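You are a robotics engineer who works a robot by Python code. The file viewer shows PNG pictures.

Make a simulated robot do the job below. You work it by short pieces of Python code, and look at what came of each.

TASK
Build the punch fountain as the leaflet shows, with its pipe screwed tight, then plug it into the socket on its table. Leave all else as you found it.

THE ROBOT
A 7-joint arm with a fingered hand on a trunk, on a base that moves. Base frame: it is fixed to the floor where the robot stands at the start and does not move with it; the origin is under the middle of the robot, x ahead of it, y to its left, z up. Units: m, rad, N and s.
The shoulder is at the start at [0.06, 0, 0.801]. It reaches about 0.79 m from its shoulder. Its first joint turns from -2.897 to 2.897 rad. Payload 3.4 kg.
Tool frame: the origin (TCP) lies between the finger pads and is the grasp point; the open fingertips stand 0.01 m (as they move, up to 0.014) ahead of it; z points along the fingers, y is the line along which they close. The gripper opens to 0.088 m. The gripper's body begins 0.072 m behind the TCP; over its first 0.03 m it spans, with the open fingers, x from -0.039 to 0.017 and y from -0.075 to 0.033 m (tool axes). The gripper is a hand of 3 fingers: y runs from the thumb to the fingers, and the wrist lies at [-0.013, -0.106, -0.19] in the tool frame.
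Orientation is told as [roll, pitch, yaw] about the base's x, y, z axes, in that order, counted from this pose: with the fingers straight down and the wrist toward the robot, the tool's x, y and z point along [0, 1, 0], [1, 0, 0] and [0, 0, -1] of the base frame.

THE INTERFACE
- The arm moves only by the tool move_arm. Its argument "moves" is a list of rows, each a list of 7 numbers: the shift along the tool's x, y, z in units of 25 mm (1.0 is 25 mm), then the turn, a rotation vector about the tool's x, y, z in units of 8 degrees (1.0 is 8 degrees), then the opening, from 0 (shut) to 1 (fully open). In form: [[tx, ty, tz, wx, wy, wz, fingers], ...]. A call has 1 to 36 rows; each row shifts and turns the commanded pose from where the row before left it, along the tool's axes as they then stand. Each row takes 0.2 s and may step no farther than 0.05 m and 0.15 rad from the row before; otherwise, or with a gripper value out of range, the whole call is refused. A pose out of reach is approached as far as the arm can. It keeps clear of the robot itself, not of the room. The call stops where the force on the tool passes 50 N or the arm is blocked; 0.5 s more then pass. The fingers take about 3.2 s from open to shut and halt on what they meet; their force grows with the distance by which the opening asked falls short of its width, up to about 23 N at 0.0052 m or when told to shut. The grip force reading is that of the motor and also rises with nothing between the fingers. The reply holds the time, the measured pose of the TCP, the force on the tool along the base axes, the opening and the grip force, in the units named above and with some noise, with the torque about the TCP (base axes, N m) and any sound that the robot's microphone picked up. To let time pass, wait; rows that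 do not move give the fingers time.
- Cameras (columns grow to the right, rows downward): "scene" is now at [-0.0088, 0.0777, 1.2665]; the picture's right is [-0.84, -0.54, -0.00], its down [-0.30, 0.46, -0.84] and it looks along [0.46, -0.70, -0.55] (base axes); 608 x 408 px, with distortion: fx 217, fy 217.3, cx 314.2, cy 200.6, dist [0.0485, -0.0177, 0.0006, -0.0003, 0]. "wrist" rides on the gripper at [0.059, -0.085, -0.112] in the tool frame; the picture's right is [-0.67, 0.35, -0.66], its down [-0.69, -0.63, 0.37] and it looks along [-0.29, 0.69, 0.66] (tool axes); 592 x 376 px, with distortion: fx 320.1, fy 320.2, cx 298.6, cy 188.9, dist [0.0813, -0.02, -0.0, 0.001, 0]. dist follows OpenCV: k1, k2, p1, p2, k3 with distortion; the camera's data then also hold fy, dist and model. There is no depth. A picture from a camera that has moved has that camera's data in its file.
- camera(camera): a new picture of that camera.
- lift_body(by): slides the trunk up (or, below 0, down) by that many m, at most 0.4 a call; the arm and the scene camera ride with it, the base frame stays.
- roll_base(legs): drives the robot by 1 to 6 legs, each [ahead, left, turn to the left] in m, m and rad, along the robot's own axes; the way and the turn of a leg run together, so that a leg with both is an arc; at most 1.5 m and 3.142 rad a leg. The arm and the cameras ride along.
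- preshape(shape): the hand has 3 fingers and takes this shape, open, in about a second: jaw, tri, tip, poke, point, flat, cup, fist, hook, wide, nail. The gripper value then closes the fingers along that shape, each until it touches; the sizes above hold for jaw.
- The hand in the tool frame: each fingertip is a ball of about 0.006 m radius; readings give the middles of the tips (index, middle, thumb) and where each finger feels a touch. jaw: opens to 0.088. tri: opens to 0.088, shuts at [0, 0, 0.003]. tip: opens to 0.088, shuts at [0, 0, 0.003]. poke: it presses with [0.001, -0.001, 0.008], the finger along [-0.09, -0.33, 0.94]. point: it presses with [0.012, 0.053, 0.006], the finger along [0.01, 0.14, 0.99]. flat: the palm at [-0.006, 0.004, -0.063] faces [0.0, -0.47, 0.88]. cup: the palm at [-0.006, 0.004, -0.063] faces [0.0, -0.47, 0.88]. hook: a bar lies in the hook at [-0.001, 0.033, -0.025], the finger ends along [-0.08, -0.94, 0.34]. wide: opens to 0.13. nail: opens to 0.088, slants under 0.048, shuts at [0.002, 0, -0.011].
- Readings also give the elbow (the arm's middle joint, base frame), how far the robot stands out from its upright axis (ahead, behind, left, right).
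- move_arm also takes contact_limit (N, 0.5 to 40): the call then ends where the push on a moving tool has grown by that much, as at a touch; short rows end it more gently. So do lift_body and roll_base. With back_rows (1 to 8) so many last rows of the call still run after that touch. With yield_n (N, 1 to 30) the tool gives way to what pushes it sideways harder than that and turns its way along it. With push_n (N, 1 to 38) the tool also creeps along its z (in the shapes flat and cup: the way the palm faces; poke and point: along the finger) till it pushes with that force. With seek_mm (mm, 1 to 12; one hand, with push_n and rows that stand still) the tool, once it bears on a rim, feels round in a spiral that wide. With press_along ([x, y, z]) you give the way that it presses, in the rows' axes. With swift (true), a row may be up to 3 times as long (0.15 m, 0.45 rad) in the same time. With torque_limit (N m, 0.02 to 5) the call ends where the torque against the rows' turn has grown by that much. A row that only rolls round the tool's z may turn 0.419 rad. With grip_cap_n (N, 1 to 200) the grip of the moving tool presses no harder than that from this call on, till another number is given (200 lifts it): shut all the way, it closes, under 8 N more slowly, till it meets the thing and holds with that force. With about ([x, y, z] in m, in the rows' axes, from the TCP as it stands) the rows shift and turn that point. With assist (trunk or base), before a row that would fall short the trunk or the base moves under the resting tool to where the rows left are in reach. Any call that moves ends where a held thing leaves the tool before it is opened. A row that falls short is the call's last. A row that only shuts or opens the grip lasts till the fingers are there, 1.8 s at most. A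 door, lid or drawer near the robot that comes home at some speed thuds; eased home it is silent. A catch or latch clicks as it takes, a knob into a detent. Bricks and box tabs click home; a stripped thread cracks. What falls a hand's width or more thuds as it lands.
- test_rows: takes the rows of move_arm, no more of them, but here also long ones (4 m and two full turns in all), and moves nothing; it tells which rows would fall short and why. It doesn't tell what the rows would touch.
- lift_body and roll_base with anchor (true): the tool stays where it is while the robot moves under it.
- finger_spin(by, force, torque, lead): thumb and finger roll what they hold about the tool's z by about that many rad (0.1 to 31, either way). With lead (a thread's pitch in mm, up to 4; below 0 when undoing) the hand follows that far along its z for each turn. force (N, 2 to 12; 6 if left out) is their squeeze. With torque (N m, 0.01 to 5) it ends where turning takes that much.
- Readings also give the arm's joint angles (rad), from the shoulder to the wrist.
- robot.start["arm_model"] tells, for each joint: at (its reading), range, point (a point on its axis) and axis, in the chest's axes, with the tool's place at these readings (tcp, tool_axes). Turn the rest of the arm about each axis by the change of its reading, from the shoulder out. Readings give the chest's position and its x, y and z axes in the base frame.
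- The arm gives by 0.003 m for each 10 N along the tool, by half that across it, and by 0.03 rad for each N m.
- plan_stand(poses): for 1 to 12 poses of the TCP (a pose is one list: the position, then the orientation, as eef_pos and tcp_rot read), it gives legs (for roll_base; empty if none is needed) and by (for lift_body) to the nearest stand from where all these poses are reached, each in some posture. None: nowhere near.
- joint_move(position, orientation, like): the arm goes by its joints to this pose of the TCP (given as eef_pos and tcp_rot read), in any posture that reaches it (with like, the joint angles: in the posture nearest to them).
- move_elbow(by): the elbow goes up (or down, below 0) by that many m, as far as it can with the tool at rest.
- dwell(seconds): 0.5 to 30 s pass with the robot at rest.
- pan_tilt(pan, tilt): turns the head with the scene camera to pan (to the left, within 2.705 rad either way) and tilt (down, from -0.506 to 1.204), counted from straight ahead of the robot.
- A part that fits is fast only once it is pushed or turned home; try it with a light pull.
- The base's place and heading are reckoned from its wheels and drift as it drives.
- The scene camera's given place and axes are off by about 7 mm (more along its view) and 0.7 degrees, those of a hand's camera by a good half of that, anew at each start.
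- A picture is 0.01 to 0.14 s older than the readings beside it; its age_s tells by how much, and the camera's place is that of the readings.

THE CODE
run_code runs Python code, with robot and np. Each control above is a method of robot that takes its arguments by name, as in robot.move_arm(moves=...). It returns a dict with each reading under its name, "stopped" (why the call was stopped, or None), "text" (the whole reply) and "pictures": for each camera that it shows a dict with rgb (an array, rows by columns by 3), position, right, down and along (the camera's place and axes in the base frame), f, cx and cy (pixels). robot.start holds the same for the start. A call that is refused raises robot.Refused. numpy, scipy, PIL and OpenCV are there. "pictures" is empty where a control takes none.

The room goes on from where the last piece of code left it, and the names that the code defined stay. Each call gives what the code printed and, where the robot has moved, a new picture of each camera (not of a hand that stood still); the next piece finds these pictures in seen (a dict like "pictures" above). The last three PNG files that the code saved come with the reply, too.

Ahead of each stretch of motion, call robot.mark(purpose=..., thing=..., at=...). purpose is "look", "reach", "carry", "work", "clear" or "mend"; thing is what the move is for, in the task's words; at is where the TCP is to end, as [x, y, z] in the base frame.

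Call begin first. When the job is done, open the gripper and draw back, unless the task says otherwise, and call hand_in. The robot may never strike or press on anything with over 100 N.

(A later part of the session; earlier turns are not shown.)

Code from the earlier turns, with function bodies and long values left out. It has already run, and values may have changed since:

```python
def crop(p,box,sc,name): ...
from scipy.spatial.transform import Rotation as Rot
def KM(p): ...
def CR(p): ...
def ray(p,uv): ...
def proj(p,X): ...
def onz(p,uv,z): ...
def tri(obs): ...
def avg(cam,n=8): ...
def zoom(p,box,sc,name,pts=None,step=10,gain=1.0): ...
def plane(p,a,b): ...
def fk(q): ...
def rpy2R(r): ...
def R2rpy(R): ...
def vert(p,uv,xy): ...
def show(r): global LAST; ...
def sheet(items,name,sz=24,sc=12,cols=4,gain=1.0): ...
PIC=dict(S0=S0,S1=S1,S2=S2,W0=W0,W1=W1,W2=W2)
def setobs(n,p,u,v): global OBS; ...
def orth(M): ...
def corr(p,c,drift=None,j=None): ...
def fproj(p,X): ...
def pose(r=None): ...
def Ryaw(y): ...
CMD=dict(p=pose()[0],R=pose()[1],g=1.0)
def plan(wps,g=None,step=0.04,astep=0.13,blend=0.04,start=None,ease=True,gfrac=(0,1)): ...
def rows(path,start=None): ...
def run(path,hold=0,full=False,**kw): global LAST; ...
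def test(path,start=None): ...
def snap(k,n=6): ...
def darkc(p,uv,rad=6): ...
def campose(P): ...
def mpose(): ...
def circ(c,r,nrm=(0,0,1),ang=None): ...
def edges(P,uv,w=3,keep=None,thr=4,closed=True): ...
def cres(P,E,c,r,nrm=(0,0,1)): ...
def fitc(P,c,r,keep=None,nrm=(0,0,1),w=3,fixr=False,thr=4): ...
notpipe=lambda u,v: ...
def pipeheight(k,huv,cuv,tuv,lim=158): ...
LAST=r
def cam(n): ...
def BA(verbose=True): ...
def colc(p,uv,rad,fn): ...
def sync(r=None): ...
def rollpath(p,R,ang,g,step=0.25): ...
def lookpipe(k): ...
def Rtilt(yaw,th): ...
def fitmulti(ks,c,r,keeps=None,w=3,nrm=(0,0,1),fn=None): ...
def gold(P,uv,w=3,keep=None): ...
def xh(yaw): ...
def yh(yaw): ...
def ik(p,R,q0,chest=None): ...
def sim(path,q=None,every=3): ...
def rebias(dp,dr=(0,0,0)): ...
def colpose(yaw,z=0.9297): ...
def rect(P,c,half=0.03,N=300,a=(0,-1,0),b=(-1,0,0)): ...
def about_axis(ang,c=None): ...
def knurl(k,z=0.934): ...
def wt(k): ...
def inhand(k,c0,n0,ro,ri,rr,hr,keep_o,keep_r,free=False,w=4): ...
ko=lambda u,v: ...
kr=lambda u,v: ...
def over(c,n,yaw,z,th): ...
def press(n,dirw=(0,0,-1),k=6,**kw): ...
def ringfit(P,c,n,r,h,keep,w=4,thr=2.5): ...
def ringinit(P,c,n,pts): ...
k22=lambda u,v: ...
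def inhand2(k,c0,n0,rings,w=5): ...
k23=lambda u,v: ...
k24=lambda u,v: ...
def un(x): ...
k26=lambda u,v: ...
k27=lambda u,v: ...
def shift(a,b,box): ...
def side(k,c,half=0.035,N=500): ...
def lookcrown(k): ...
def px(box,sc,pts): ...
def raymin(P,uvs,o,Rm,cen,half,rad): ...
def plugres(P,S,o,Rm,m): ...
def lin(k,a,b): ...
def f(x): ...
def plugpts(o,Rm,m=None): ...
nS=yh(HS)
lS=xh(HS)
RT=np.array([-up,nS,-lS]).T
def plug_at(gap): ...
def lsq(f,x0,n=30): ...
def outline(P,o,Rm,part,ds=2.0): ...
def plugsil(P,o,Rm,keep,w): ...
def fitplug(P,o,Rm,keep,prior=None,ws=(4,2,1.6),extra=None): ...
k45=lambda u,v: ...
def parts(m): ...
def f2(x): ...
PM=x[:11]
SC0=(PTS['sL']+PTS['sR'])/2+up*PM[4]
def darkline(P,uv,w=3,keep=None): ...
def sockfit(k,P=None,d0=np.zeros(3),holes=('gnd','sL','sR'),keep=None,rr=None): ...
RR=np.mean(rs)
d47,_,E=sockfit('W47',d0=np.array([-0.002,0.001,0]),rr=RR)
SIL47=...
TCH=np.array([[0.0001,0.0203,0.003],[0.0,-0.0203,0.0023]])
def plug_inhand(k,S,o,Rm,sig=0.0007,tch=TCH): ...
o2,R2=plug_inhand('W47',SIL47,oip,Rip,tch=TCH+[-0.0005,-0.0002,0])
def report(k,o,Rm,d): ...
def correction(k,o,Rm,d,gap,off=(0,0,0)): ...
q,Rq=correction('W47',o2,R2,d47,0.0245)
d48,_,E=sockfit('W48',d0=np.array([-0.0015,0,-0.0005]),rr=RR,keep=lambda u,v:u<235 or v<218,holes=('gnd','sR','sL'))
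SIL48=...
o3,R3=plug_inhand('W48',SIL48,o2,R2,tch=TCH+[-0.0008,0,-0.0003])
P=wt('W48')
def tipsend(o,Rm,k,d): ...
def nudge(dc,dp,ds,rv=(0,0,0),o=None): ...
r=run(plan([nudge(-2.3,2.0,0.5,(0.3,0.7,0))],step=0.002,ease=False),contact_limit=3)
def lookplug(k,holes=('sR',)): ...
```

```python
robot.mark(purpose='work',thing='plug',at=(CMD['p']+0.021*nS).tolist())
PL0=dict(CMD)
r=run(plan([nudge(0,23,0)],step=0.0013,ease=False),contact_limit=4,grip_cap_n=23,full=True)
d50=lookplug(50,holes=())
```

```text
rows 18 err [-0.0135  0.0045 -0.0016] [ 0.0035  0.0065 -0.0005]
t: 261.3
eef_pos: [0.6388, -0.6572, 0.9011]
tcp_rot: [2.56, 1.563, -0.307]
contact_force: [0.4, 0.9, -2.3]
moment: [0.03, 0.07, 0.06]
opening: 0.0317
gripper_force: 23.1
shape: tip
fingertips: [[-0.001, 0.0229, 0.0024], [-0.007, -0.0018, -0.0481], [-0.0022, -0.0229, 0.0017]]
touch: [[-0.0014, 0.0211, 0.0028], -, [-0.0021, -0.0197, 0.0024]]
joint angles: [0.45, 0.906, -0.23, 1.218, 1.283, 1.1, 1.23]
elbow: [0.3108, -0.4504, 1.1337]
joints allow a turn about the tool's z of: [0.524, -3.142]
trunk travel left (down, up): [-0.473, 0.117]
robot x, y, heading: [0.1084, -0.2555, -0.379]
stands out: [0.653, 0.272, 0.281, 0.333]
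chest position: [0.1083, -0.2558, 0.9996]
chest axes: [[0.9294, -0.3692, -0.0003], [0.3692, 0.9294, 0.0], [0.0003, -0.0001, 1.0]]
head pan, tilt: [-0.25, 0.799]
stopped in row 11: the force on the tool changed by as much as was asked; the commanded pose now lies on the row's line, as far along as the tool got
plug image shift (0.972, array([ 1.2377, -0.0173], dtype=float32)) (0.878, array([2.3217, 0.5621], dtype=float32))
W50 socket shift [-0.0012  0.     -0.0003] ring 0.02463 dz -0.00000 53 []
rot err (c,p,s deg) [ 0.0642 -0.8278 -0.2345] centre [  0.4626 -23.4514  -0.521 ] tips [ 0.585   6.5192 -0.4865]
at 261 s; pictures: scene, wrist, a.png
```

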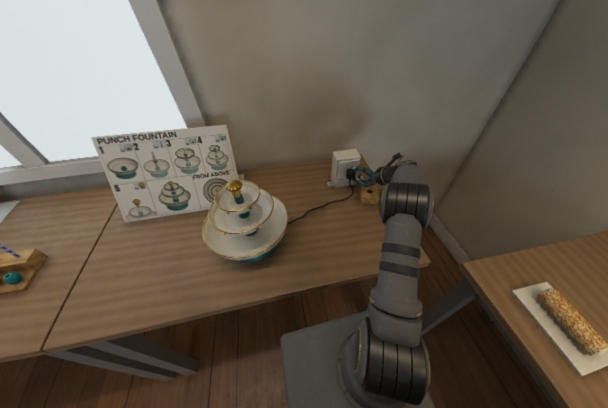

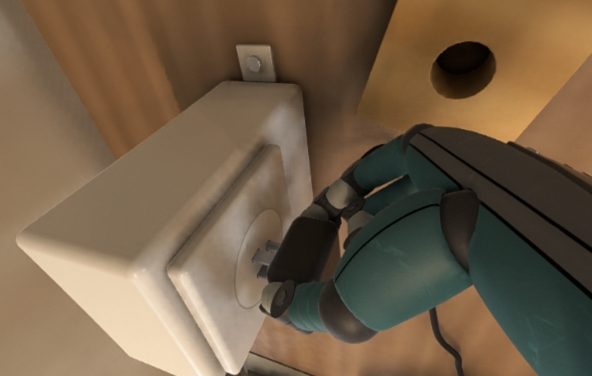

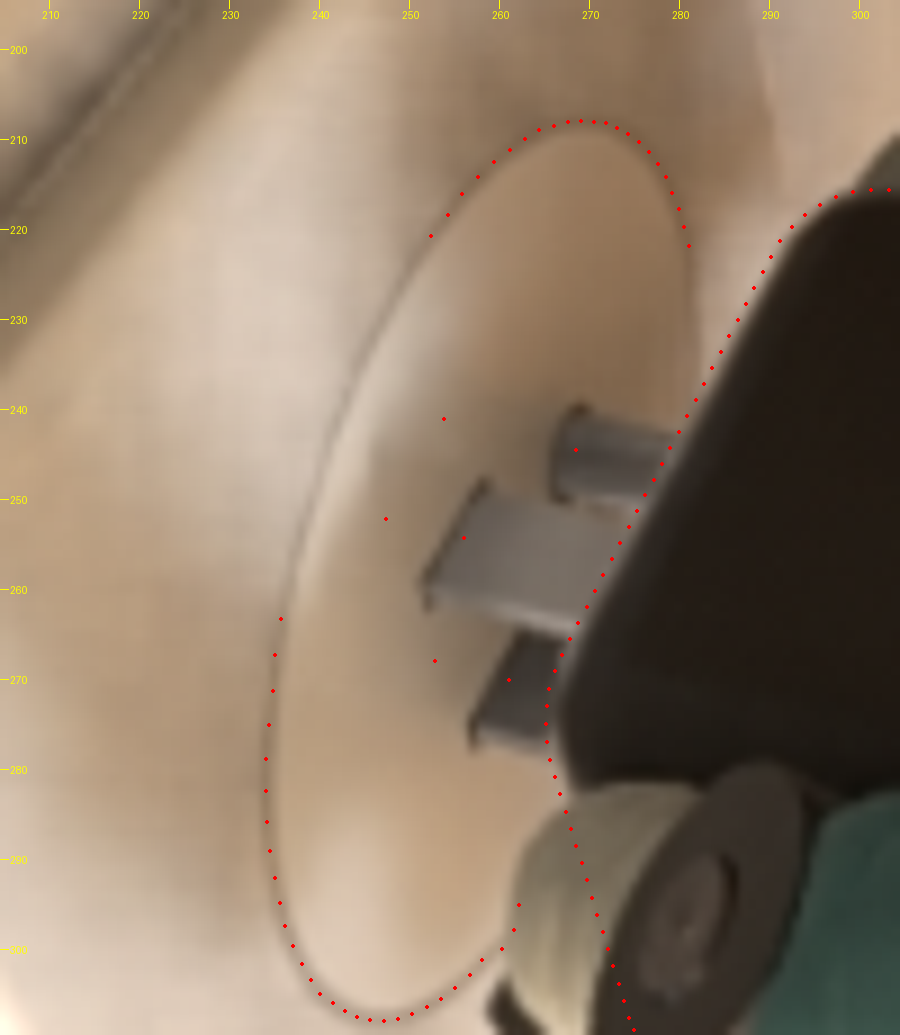

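```python
import inspect
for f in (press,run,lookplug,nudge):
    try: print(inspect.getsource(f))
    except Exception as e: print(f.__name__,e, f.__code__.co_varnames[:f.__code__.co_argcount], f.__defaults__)
print(CMD, LAST['text'])
snap(51)
from PIL import Image
Image.fromarray(PIC['W51']['rgb']).resize((1184,752)).save('w.png')
Image.fromarray(PIC['S51']['rgb']).resize((1216,816)).save('s.png')
```

```text
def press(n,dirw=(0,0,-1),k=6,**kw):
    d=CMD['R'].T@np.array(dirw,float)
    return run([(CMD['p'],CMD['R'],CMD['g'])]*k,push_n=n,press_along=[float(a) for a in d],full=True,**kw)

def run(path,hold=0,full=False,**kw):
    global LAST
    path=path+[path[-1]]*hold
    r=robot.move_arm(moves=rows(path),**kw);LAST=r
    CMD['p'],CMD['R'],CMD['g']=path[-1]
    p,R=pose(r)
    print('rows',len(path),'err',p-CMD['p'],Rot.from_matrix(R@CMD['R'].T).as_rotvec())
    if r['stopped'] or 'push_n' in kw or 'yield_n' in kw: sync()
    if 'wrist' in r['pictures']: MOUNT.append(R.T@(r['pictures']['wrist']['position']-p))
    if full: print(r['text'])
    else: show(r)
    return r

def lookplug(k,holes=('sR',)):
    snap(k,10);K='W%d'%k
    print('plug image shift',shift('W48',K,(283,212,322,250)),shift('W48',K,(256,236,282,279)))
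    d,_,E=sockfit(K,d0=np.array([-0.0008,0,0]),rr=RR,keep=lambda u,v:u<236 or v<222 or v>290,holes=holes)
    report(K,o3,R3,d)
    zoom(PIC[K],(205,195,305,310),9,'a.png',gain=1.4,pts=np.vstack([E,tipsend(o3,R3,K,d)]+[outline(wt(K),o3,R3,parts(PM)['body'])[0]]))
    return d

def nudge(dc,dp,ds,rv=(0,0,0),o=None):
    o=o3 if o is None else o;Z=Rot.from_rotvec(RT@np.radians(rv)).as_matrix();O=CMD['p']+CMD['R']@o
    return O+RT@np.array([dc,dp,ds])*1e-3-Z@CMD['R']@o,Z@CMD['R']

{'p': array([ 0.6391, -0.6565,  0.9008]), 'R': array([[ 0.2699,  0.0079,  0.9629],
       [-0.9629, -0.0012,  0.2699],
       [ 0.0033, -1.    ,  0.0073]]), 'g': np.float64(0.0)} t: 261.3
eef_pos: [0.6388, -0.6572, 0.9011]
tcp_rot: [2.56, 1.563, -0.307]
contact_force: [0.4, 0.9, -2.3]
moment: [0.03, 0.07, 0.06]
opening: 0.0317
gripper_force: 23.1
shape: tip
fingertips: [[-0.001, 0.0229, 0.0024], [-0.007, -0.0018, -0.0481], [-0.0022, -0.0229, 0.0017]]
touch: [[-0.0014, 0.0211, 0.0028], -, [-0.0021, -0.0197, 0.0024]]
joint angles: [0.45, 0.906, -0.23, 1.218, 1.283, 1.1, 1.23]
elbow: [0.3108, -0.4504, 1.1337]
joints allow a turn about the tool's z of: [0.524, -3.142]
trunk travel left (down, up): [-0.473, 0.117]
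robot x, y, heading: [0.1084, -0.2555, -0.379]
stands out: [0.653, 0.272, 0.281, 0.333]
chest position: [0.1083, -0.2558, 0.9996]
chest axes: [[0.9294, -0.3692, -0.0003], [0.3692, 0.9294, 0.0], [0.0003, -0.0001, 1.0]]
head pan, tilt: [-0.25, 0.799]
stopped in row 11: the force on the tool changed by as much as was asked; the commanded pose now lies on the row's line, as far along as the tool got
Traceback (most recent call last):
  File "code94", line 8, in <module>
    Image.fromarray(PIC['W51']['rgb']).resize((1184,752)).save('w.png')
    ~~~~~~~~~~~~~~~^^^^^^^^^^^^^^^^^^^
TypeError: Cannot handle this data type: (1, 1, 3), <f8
at 261 s; pictures: none, as the robot has not moved
```

```python
def sv(K,n,s=2):
    a=np.clip(PIC[K]['rgb'],0,255).astype(np.uint8)
    Image.fromarray(a).resize((a.shape[1]*s,a.shape[0]*s),Image.BICUBIC).save(n)
sv('W51','w.png');sv('S51','s.png')
zoom(PIC['W51'],(185,175,365,330),6,'a.png',gain=1.4)
```

```text
at 261 s; pictures: w.png, s.png, a.png
```

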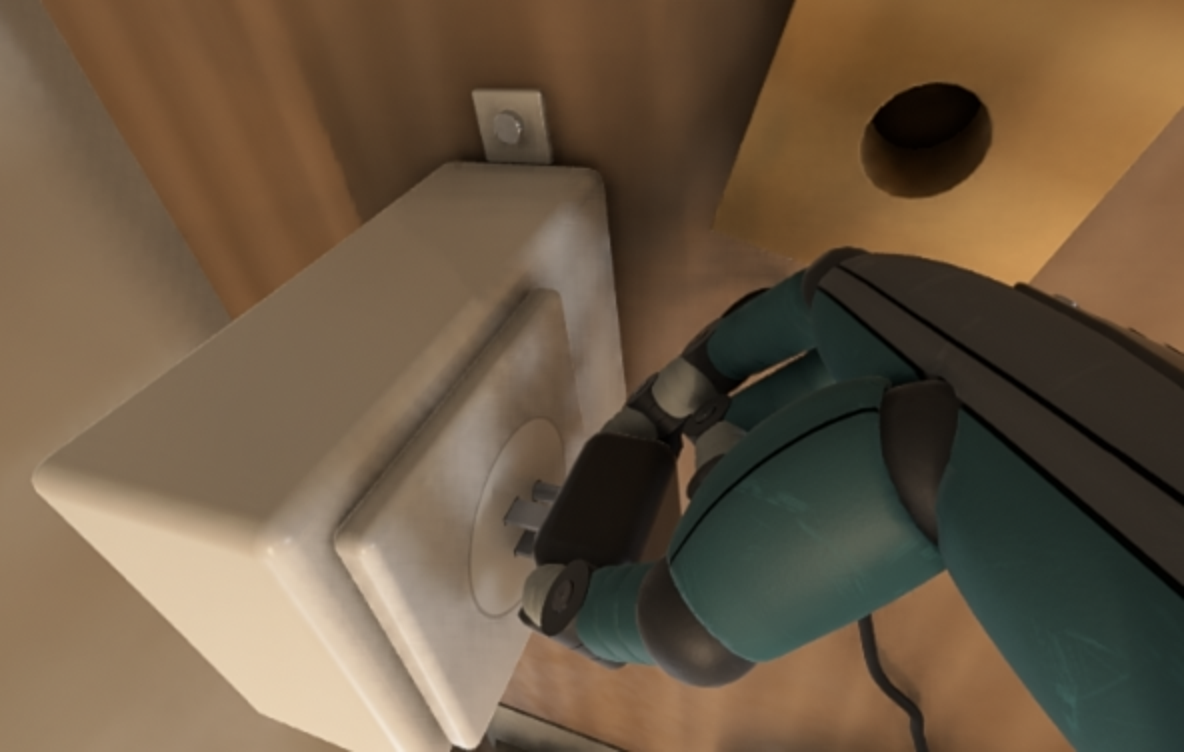

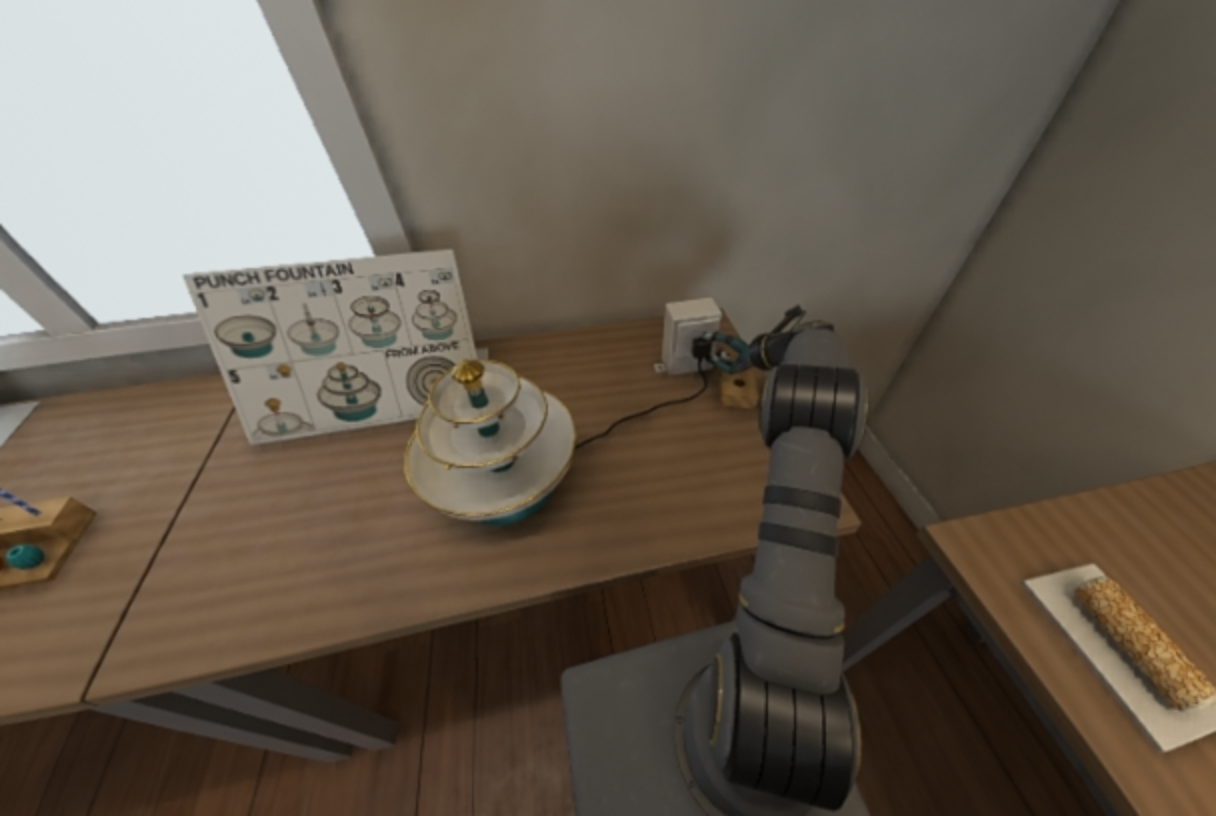

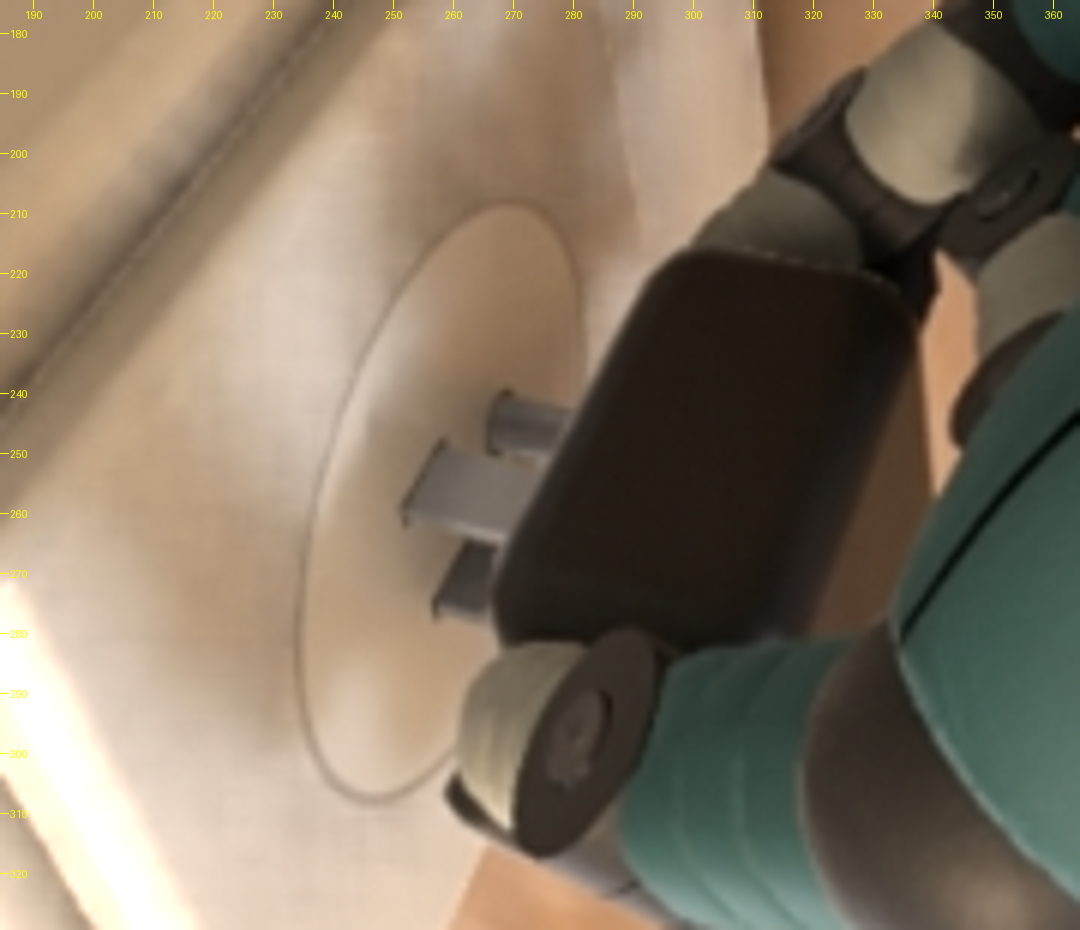

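```python
robot.mark(purpose='work',thing='plug',at=[0.650,-0.662,0.901])
p0=pose(LAST)[0].copy()
d=CMD['R'].T@nS
path=[(CMD['p']+np.array([0,0,-0.0002])*min(i+1,2),CMD['R'],0.0) for i in range(9)]
r=run(path,push_n=15,press_along=[float(a) for a in d],full=True)
print('advance',(pose(r)[0]-p0)@nS,(pose(r)[0]-p0)@lS)
lookplug(52,holes=())
zoom(PIC['W52'],(185,175,365,330),6,'b.png',gain=1.4)
```

```text
rows 9 err [ 0.0035 -0.005   0.001 ] [ 0.0018 -0.0029  0.0063]
t: 263.2
eef_pos: [0.6426, -0.6615, 0.9014]
tcp_rot: [2.924, 1.56, 0.062]
contact_force: [-13.5, 4.4, -3.7]
mean force: [-10.31, 3.92, -2.88]
moment: [0.09, 0.12, 0.08]
opening: 0.0321
gripper_force: 23.0
shape: tip
fingertips: [[-0.001, 0.0236, 0.0028], [-0.007, -0.0018, -0.0481], [-0.0028, -0.0219, 0.0024]]
touch: [[-0.0004, 0.0219, 0.0037], -, [-0.0024, -0.0175, 0.002]]
joint angles: [0.452, 0.937, -0.23, 1.162, 1.274, 1.112, 1.258]
elbow: [0.3116, -0.4522, 1.1259]
joints allow a turn about the tool's z of: [0.524, -2.967]
trunk travel left (down, up): [-0.473, 0.117]
robot x, y, heading: [0.1083, -0.2554, -0.379]
stands out: [0.658, 0.272, 0.281, 0.337]
chest position: [0.1077, -0.2541, 1.0001]
chest axes: [[0.9293, -0.3693, 0.0014], [0.3693, 0.9293, 0.0001], [-0.0013, 0.0004, 1.0]]
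head pan, tilt: [-0.25, 0.799]
advance 0.005184412316780278 -0.0024600546598838114
plug image shift (0.939, array([4.7454, 0.4459], dtype=float32)) (0.69, array([6.0411, 1.759 ], dtype=float32))
W52 socket shift [-0.0018 -0.002   0.0007] ring 0.02463 dz 0.00000 40 []
rot err (c,p,s deg) [-0.2126 -0.6438 -0.1996] centre [  0.1492 -18.7014   0.3066] tips [ 0.2543 11.2691  0.1959]
at 263 s; pictures: scene, wrist, a.png, b.png
```

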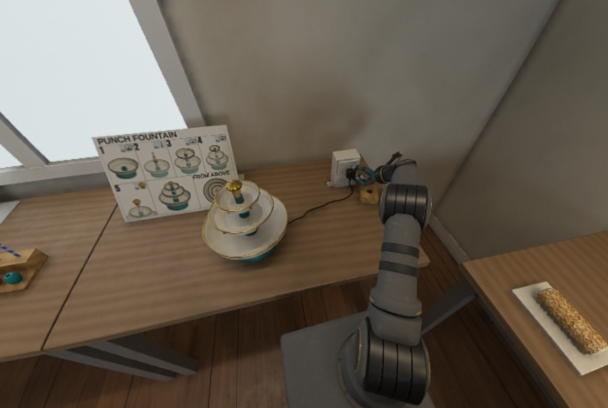

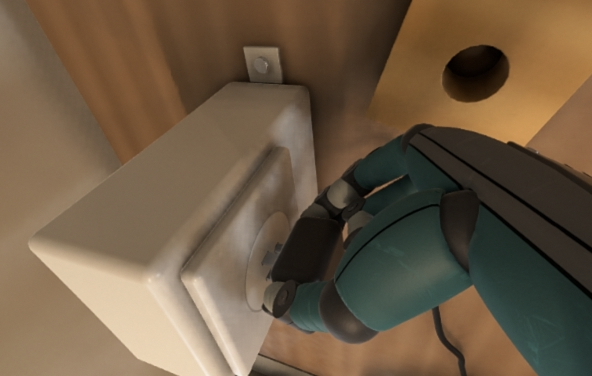

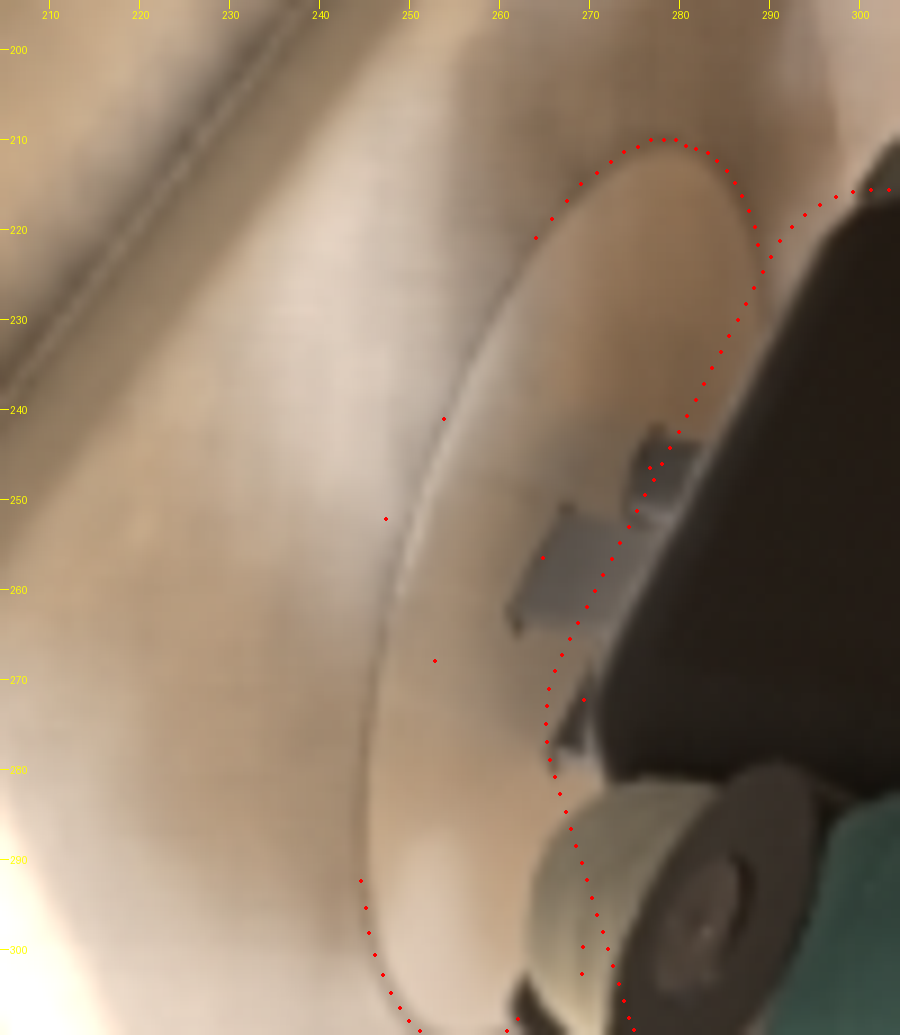

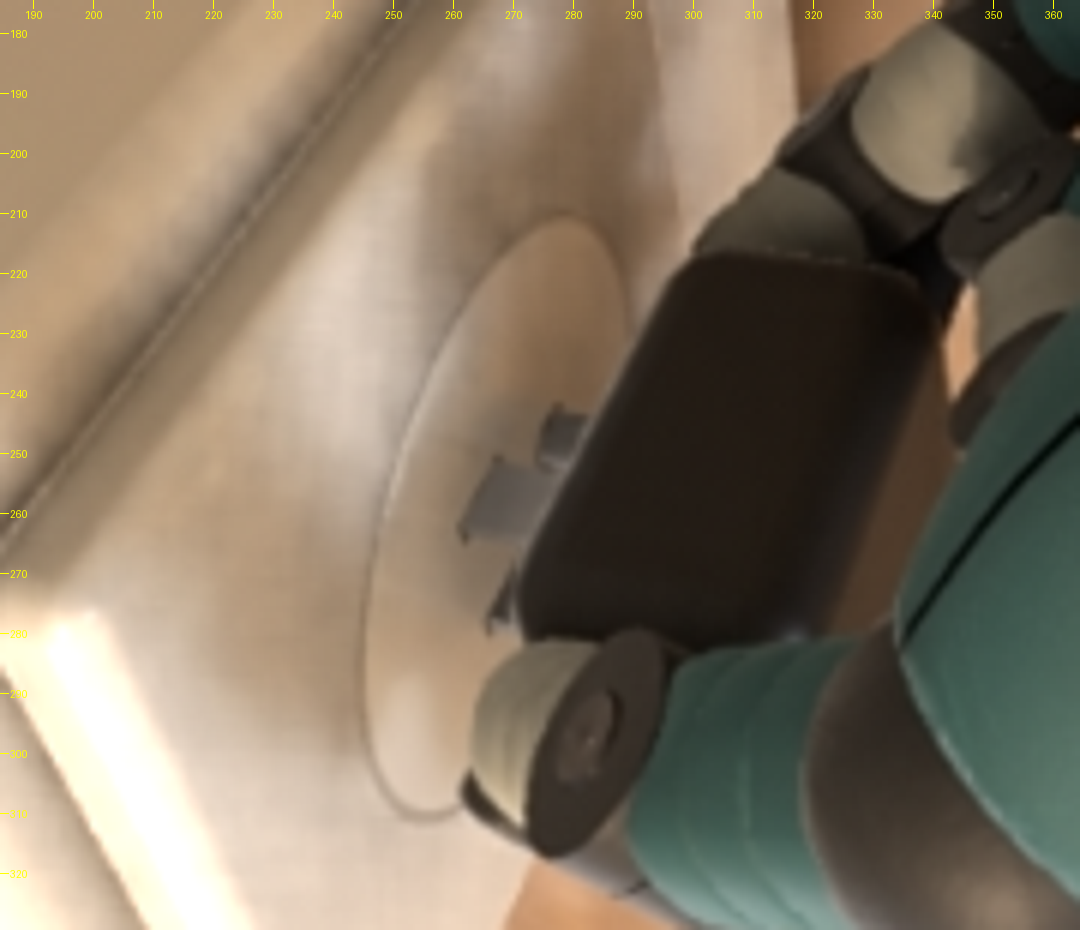

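```python
dw=nS*np.cos(np.radians(8))+lS*np.sin(np.radians(8))
d=CMD['R'].T@dw
path=[(CMD['p']+(np.array([0,0,-0.0003])+lS*0.0003)*min(i+1,3),CMD['R'],0.0) for i in range(12)]
r=run(path,push_n=22,press_along=[float(a) for a in d],full=True)
F=np.array(r['contact_force']);print('F',F@nS,F@lS,F[2])
print('advance',(pose(r)[0]-p0)@nS,(pose(r)[0]-p0)@lS)
lookplug(53,holes=())
zoom(PIC['W53'],(185,175,365,330),6,'b.png',gain=1.4)
```

```text
rows 12 err [ 0.006  -0.0015  0.0009] [-0.0018 -0.0024  0.0034]
t: 266.0
eef_pos: [0.649, -0.6617, 0.9016]
tcp_rot: [2.856, 1.558, -0.004]
contact_force: [-18.0, 7.2, -0.8]
mean force: [-16.71, 6.21, -0.8]
moment: [0.13, 0.01, 0.08]
opening: 0.0321
gripper_force: 22.6
shape: tip
fingertips: [[-0.001, 0.0236, 0.0028], [-0.007, -0.0018, -0.0481], [-0.0028, -0.0219, 0.0024]]
touch: [[-0.0011, 0.0207, 0.0023], -, [-0.0026, -0.0191, 0.0014]]
joint angles: [0.449, 0.965, -0.227, 1.115, 1.272, 1.112, 1.279]
elbow: [0.3135, -0.4568, 1.1211]
joints allow a turn about the tool's z of: [0.349, -2.967]
trunk travel left (down, up): [-0.473, 0.117]
robot x, y, heading: [0.1083, -0.2555, -0.379]
stands out: [0.665, 0.272, 0.281, 0.337]
chest position: [0.1054, -0.2535, 1.0003]
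chest axes: [[0.9293, -0.3693, 0.0024], [0.3693, 0.9293, 0.0001], [-0.0022, 0.0008, 1.0]]
head pan, tilt: [-0.25, 0.799]
F -19.38124333361321 -0.4554194146867525 -0.8
advance 0.011147806329383442 -0.0001281172999940437
plug image shift (0.955, array([7.5589, 2.0158], dtype=float32)) (0.833, array([-1.0659, -8.9105], dtype=float32))
W53 socket shift [ 0.0005  0.0004 -0.0012] ring 0.02463 dz -0.00000 28 []
rot err (c,p,s deg) [-0.3293 -0.69   -0.0341] centre [ -2.2702 -13.0335   2.1374] tips [-2.2514 16.9369  1.9653]
at 266 s; pictures: scene, wrist, a.png, b.png
```

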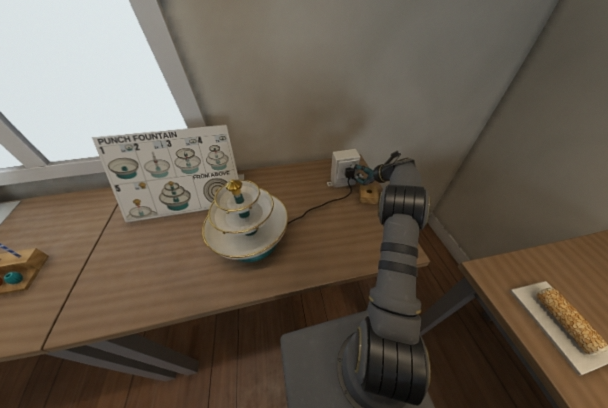

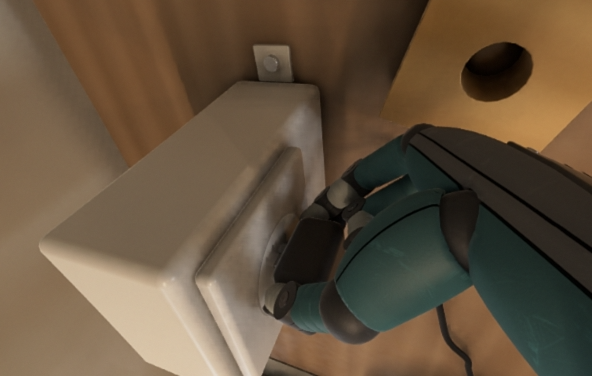

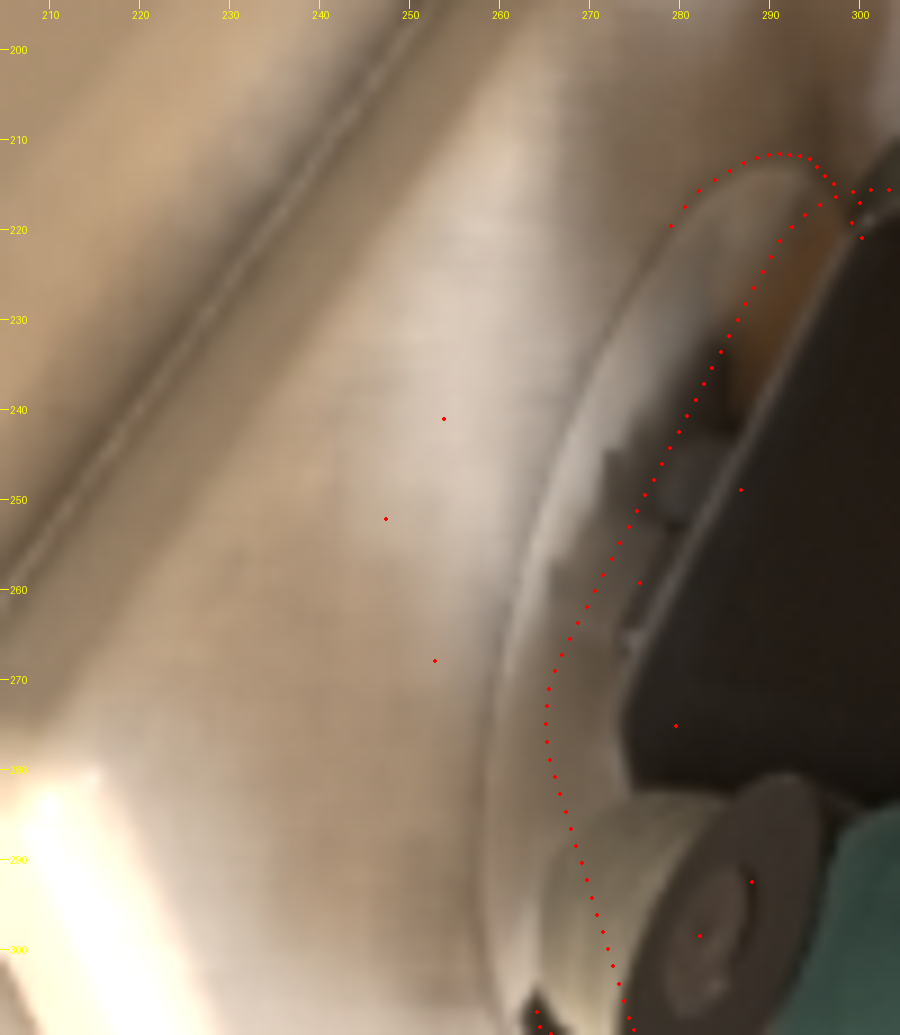

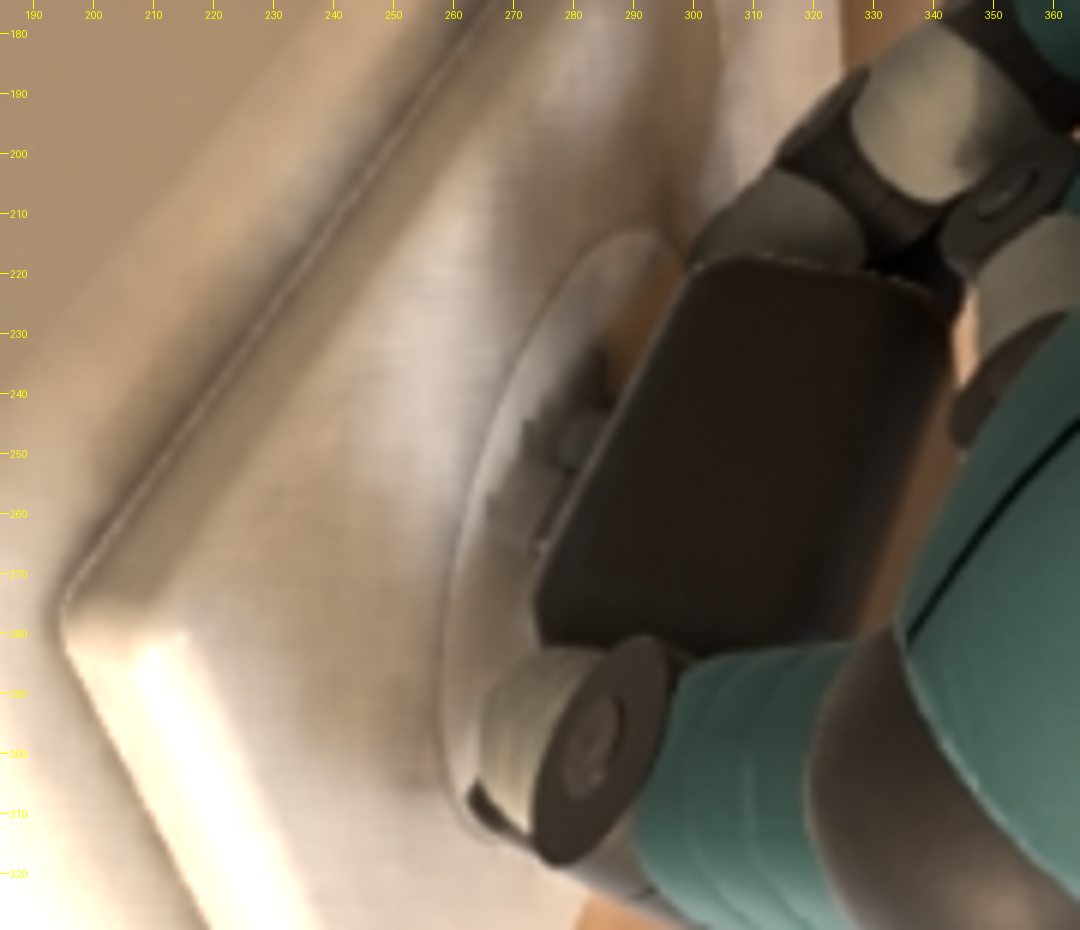

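```python
dw=nS*np.cos(np.radians(5))+lS*np.sin(np.radians(5))
r=press(26,dirw=dw,k=11)
F=np.array(r['contact_force']);print('F',F@nS,F@lS,F[2])
print('advance',(pose(r)[0]-p0)@nS,(pose(r)[0]-p0)@lS)
try: lookplug(54,holes=())
except Exception as e: print(e)
zoom(PIC['W54'],(185,175,365,330),6,'b.png',gain=1.4)
```

```text
rows 11 err [ 0.0011 -0.0022 -0.0003] [ 0.0035  0.0026 -0.0008]
t: 268.4
eef_pos: [0.6504, -0.6641, 0.9017]
tcp_rot: [-3.049, 1.56, 0.372]
contact_force: [-24.0, 9.5, 0.8]
mean force: [-22.22, 8.75, 0.41]
moment: [0.23, 0.1, 0.14]
opening: 0.0321
gripper_force: 22.7
shape: tip
fingertips: [[-0.001, 0.0236, 0.0028], [-0.007, -0.0018, -0.0481], [-0.004, -0.0222, 0.0022]]
touch: [[-0.0007, 0.0234, 0.0039], -, [-0.0037, -0.0192, 0.0023]]
joint angles: [0.45, 0.981, -0.229, 1.087, 1.267, 1.119, 1.297]
elbow: [0.318, -0.4586, 1.1168]
joints allow a turn about the tool's z of: [0.349, -2.967]
trunk travel left (down, up): [-0.473, 0.117]
robot x, y, heading: [0.1083, -0.2554, -0.379]
stands out: [0.666, 0.272, 0.281, 0.339]
chest position: [0.1072, -0.2538, 0.9998]
chest axes: [[0.9293, -0.3693, 0.0033], [0.3693, 0.9293, -0.0001], [-0.003, 0.0012, 1.0]]
head pan, tilt: [-0.25, 0.799]
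F -25.8023478320392 -0.699175481879934 0.8
advance 0.013378539374898312 -0.0017845683495720727
plug image shift (0.886, array([0.4388, 2.8052], dtype=float32)) (0.801, array([-4.0024,  6.035 ], dtype=float32))
W54 socket shift [ 0.0007 -0.0001 -0.0017] ring 0.02463 dz -0.00000 32 []
rot err (c,p,s deg) [-0.4648 -0.4656 -0.2713] centre [ -1.8153 -11.4329   2.1723] tips [-1.6724 18.5367  1.9298]
at 268 s; pictures: scene, wrist, a.png, b.png
```

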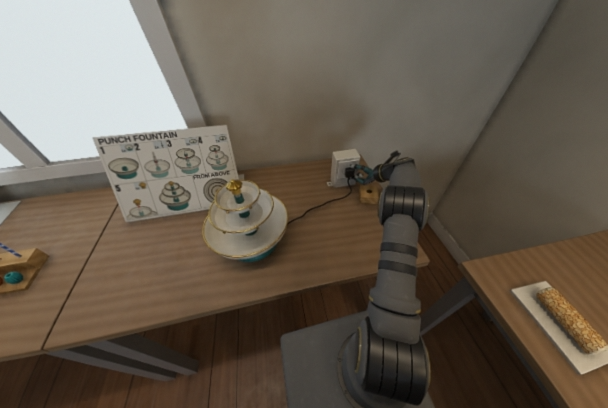

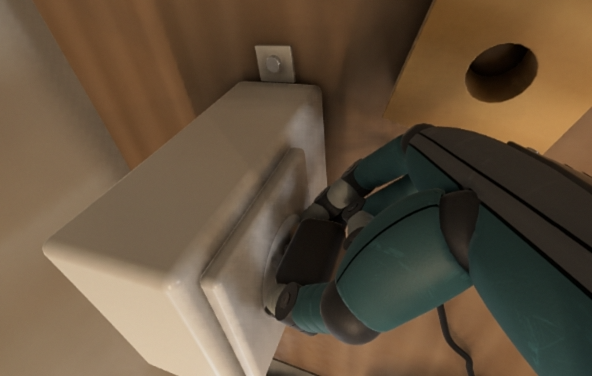

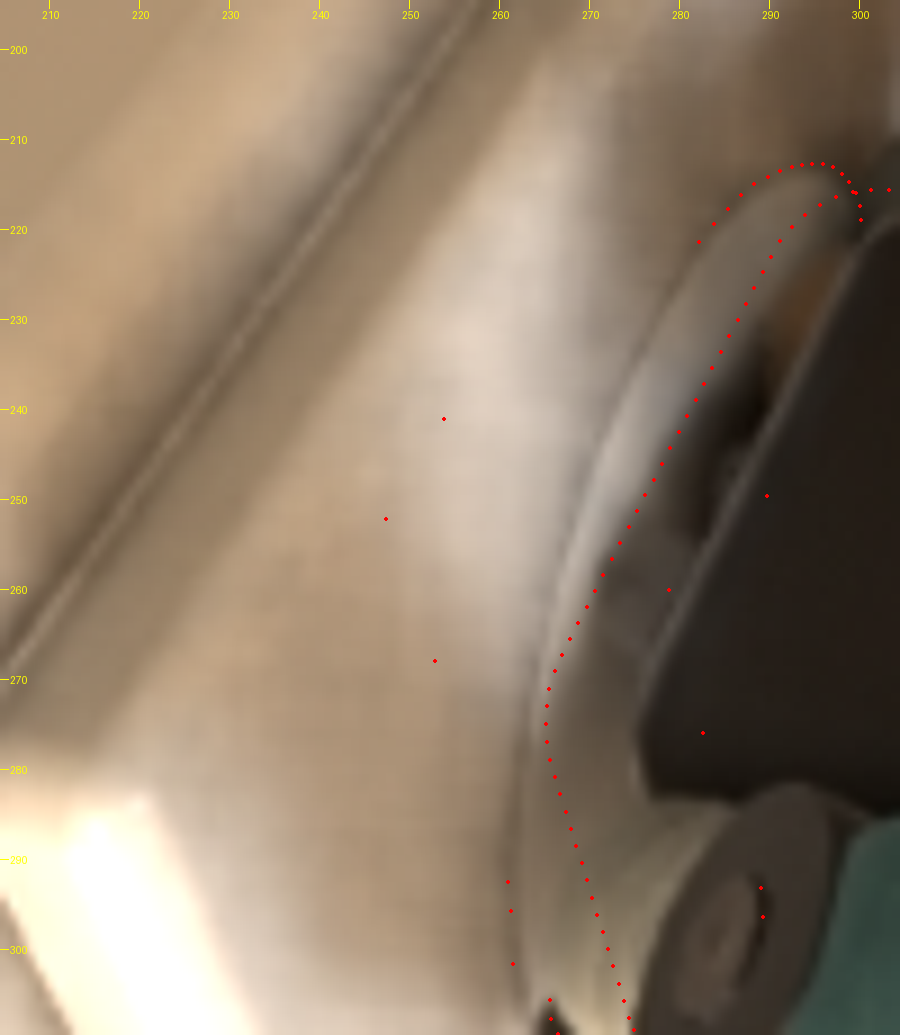

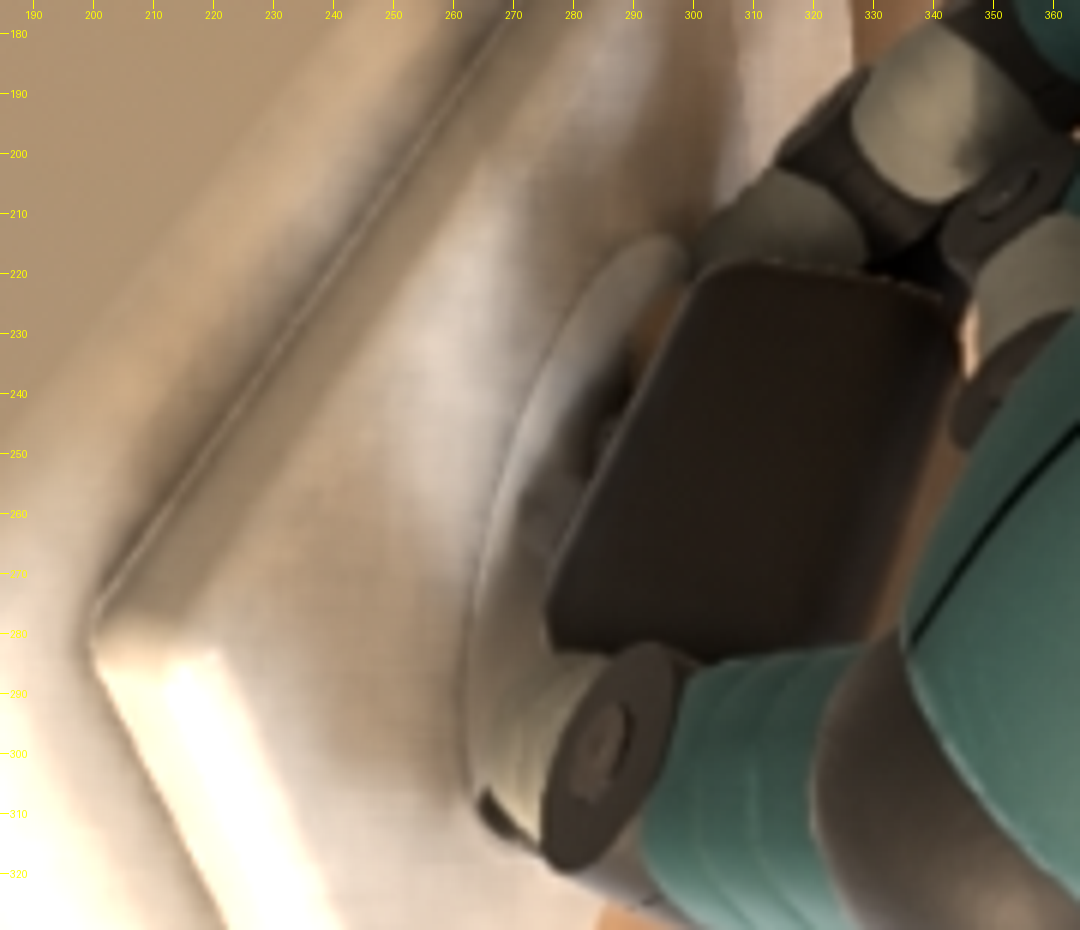

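```python
pm,Rm=pose(LAST)
print('TCP p,s',(pm-SC0)@nS,-(pm-SC0)@lS)
PB=SC0-nS*0.043-lS*0.001
robot.mark(purpose='reach',thing='plug',at=[float(a) for a in PB])
c0=CMD['p'].copy()
path=[(c0-nS*a,CMD['R'],0.0) for a in (0.003,0.007,0.010)]
r=run(path,full=True)
F=np.array(r['contact_force']);print('F',F@nS,F@lS,F[2])
pm,Rm=pose(LAST)
print('TCP p,s',(pm-SC0)@nS,-(pm-SC0)@lS)
```

```text
TCP p,s -0.007720297378557296 0.014234342276692073
rows 3 err [ 0.0073 -0.0026  0.0004] [-0.0088 -0.0052  0.0003]
t: 269.5
eef_pos: [0.6489, -0.6623, 0.9019]
tcp_rot: [2.622, 1.555, -0.239]
contact_force: [-6.8, 0.6, -3.6]
moment: [-0.03, 0.03, 0.07]
opening: 0.0322
gripper_force: 23.1
shape: tip
fingertips: [[-0.001, 0.0236, 0.0028], [-0.007, -0.0018, -0.0481], [-0.0019, -0.0217, 0.0021]]
touch: [[-0.0013, 0.0211, 0.0028], -, [-0.0021, -0.0185, 0.0025]]
joint angles: [0.449, 0.946, -0.223, 1.147, 1.276, 1.101, 1.264]
elbow: [0.316, -0.4514, 1.1251]
joints allow a turn about the tool's z of: [0.524, -2.967]
trunk travel left (down, up): [-0.473, 0.117]
robot x, y, heading: [0.1085, -0.2556, -0.379]
stands out: [0.664, 0.272, 0.281, 0.335]
chest position: [0.1079, -0.2543, 1.0002]
chest axes: [[0.9294, -0.3692, 0.0005], [0.3692, 0.9294, 0.0003], [-0.0006, -0.0001, 1.0]]
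head pan, tilt: [-0.25, 0.799]
F -6.488432179573806 -2.1213787618129665 -3.6
TCP p,s -0.00980712034303261 0.013168898747011415
at 270 s; pictures: scene, wrist
```

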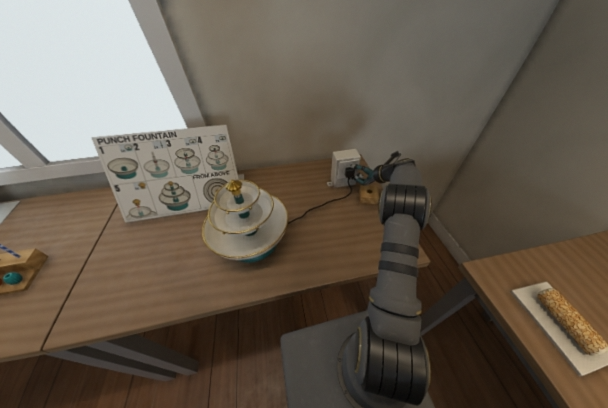

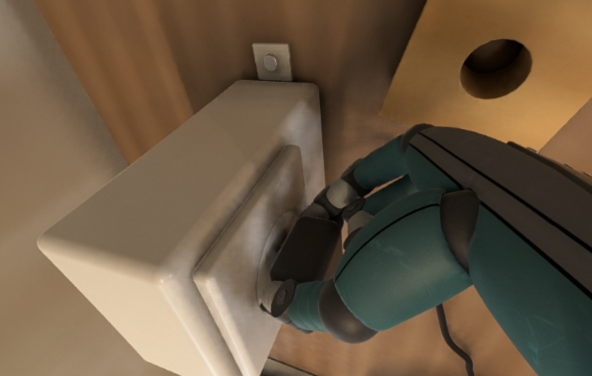

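```python
pm,Rm=pose(LAST)
CMD['p']=pm+nS*0.003+lS*0.0005+np.array([0,0,0.001]);CMD['R']=Rm.copy()
Rk=CMD['R'].copy()
a=CMD['p']-nS*0.003-np.array([0,0,0.001])
def SP(p,s,z=0.9012):
    q=SC0+nS*p-lS*s;q[2]=z;return q
path=[(a,Rk,0.0),(a,Rk,0.56)]
path+=[(SP(p,s),Rk,0.56) for p,s in [(-0.014,0.016),(-0.022,0.018),(-0.031,0.017),(-0.039,0.012),(-0.043,0.006),(-0.044,0.001)]]
r=run(path,full=True)
pm,Rm=pose(LAST)
print('TCP p,s',(pm-SC0)@nS,-(pm-SC0)@lS)
snap(55,10)
zoom(PIC['W55'],(165,175,345,330),6,'b.png',gain=1.4)
zoom(PIC['S55'],(325,140,400,200),12,'a.png',gain=1.3)
```

```text
rows 8 err [ 0.0007  0.0022 -0.0011] [-0.0012  0.0003 -0.003 ]
t: 272.4
eef_pos: [0.6229, -0.6355, 0.9001]
tcp_rot: [2.546, 1.555, -0.318]
contact_force: [-0.3, 0.4, 0.7]
moment: [-0.03, 0.01, -0.05]
opening: 0.0483
gripper_force: 0.1
shape: tip
fingertips: [[-0.0003, 0.0302, 0.0032], [-0.0075, -0.0028, -0.0396], [-0.0004, -0.0321, 0.002]]
joint angles: [0.45, 0.801, -0.206, 1.408, 1.304, 1.059, 1.133]
elbow: [0.3014, -0.436, 1.1603]
joints allow a turn about the tool's z of: [1.047, -3.316]
trunk travel left (down, up): [-0.473, 0.117]
robot x, y, heading: [0.1083, -0.2555, -0.379]
stands out: [0.631, 0.272, 0.281, 0.317]
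chest position: [0.1083, -0.2541, 1.0003]
chest axes: [[0.9293, -0.3692, 0.0001], [0.3692, 0.9293, -0.0001], [0.0, 0.0001, 1.0]]
head pan, tilt: [-0.25, 0.799]
TCP p,s -0.044249080765022104 -0.001253006893024972
at 272 s; pictures: scene, wrist, b.png, a.png
```

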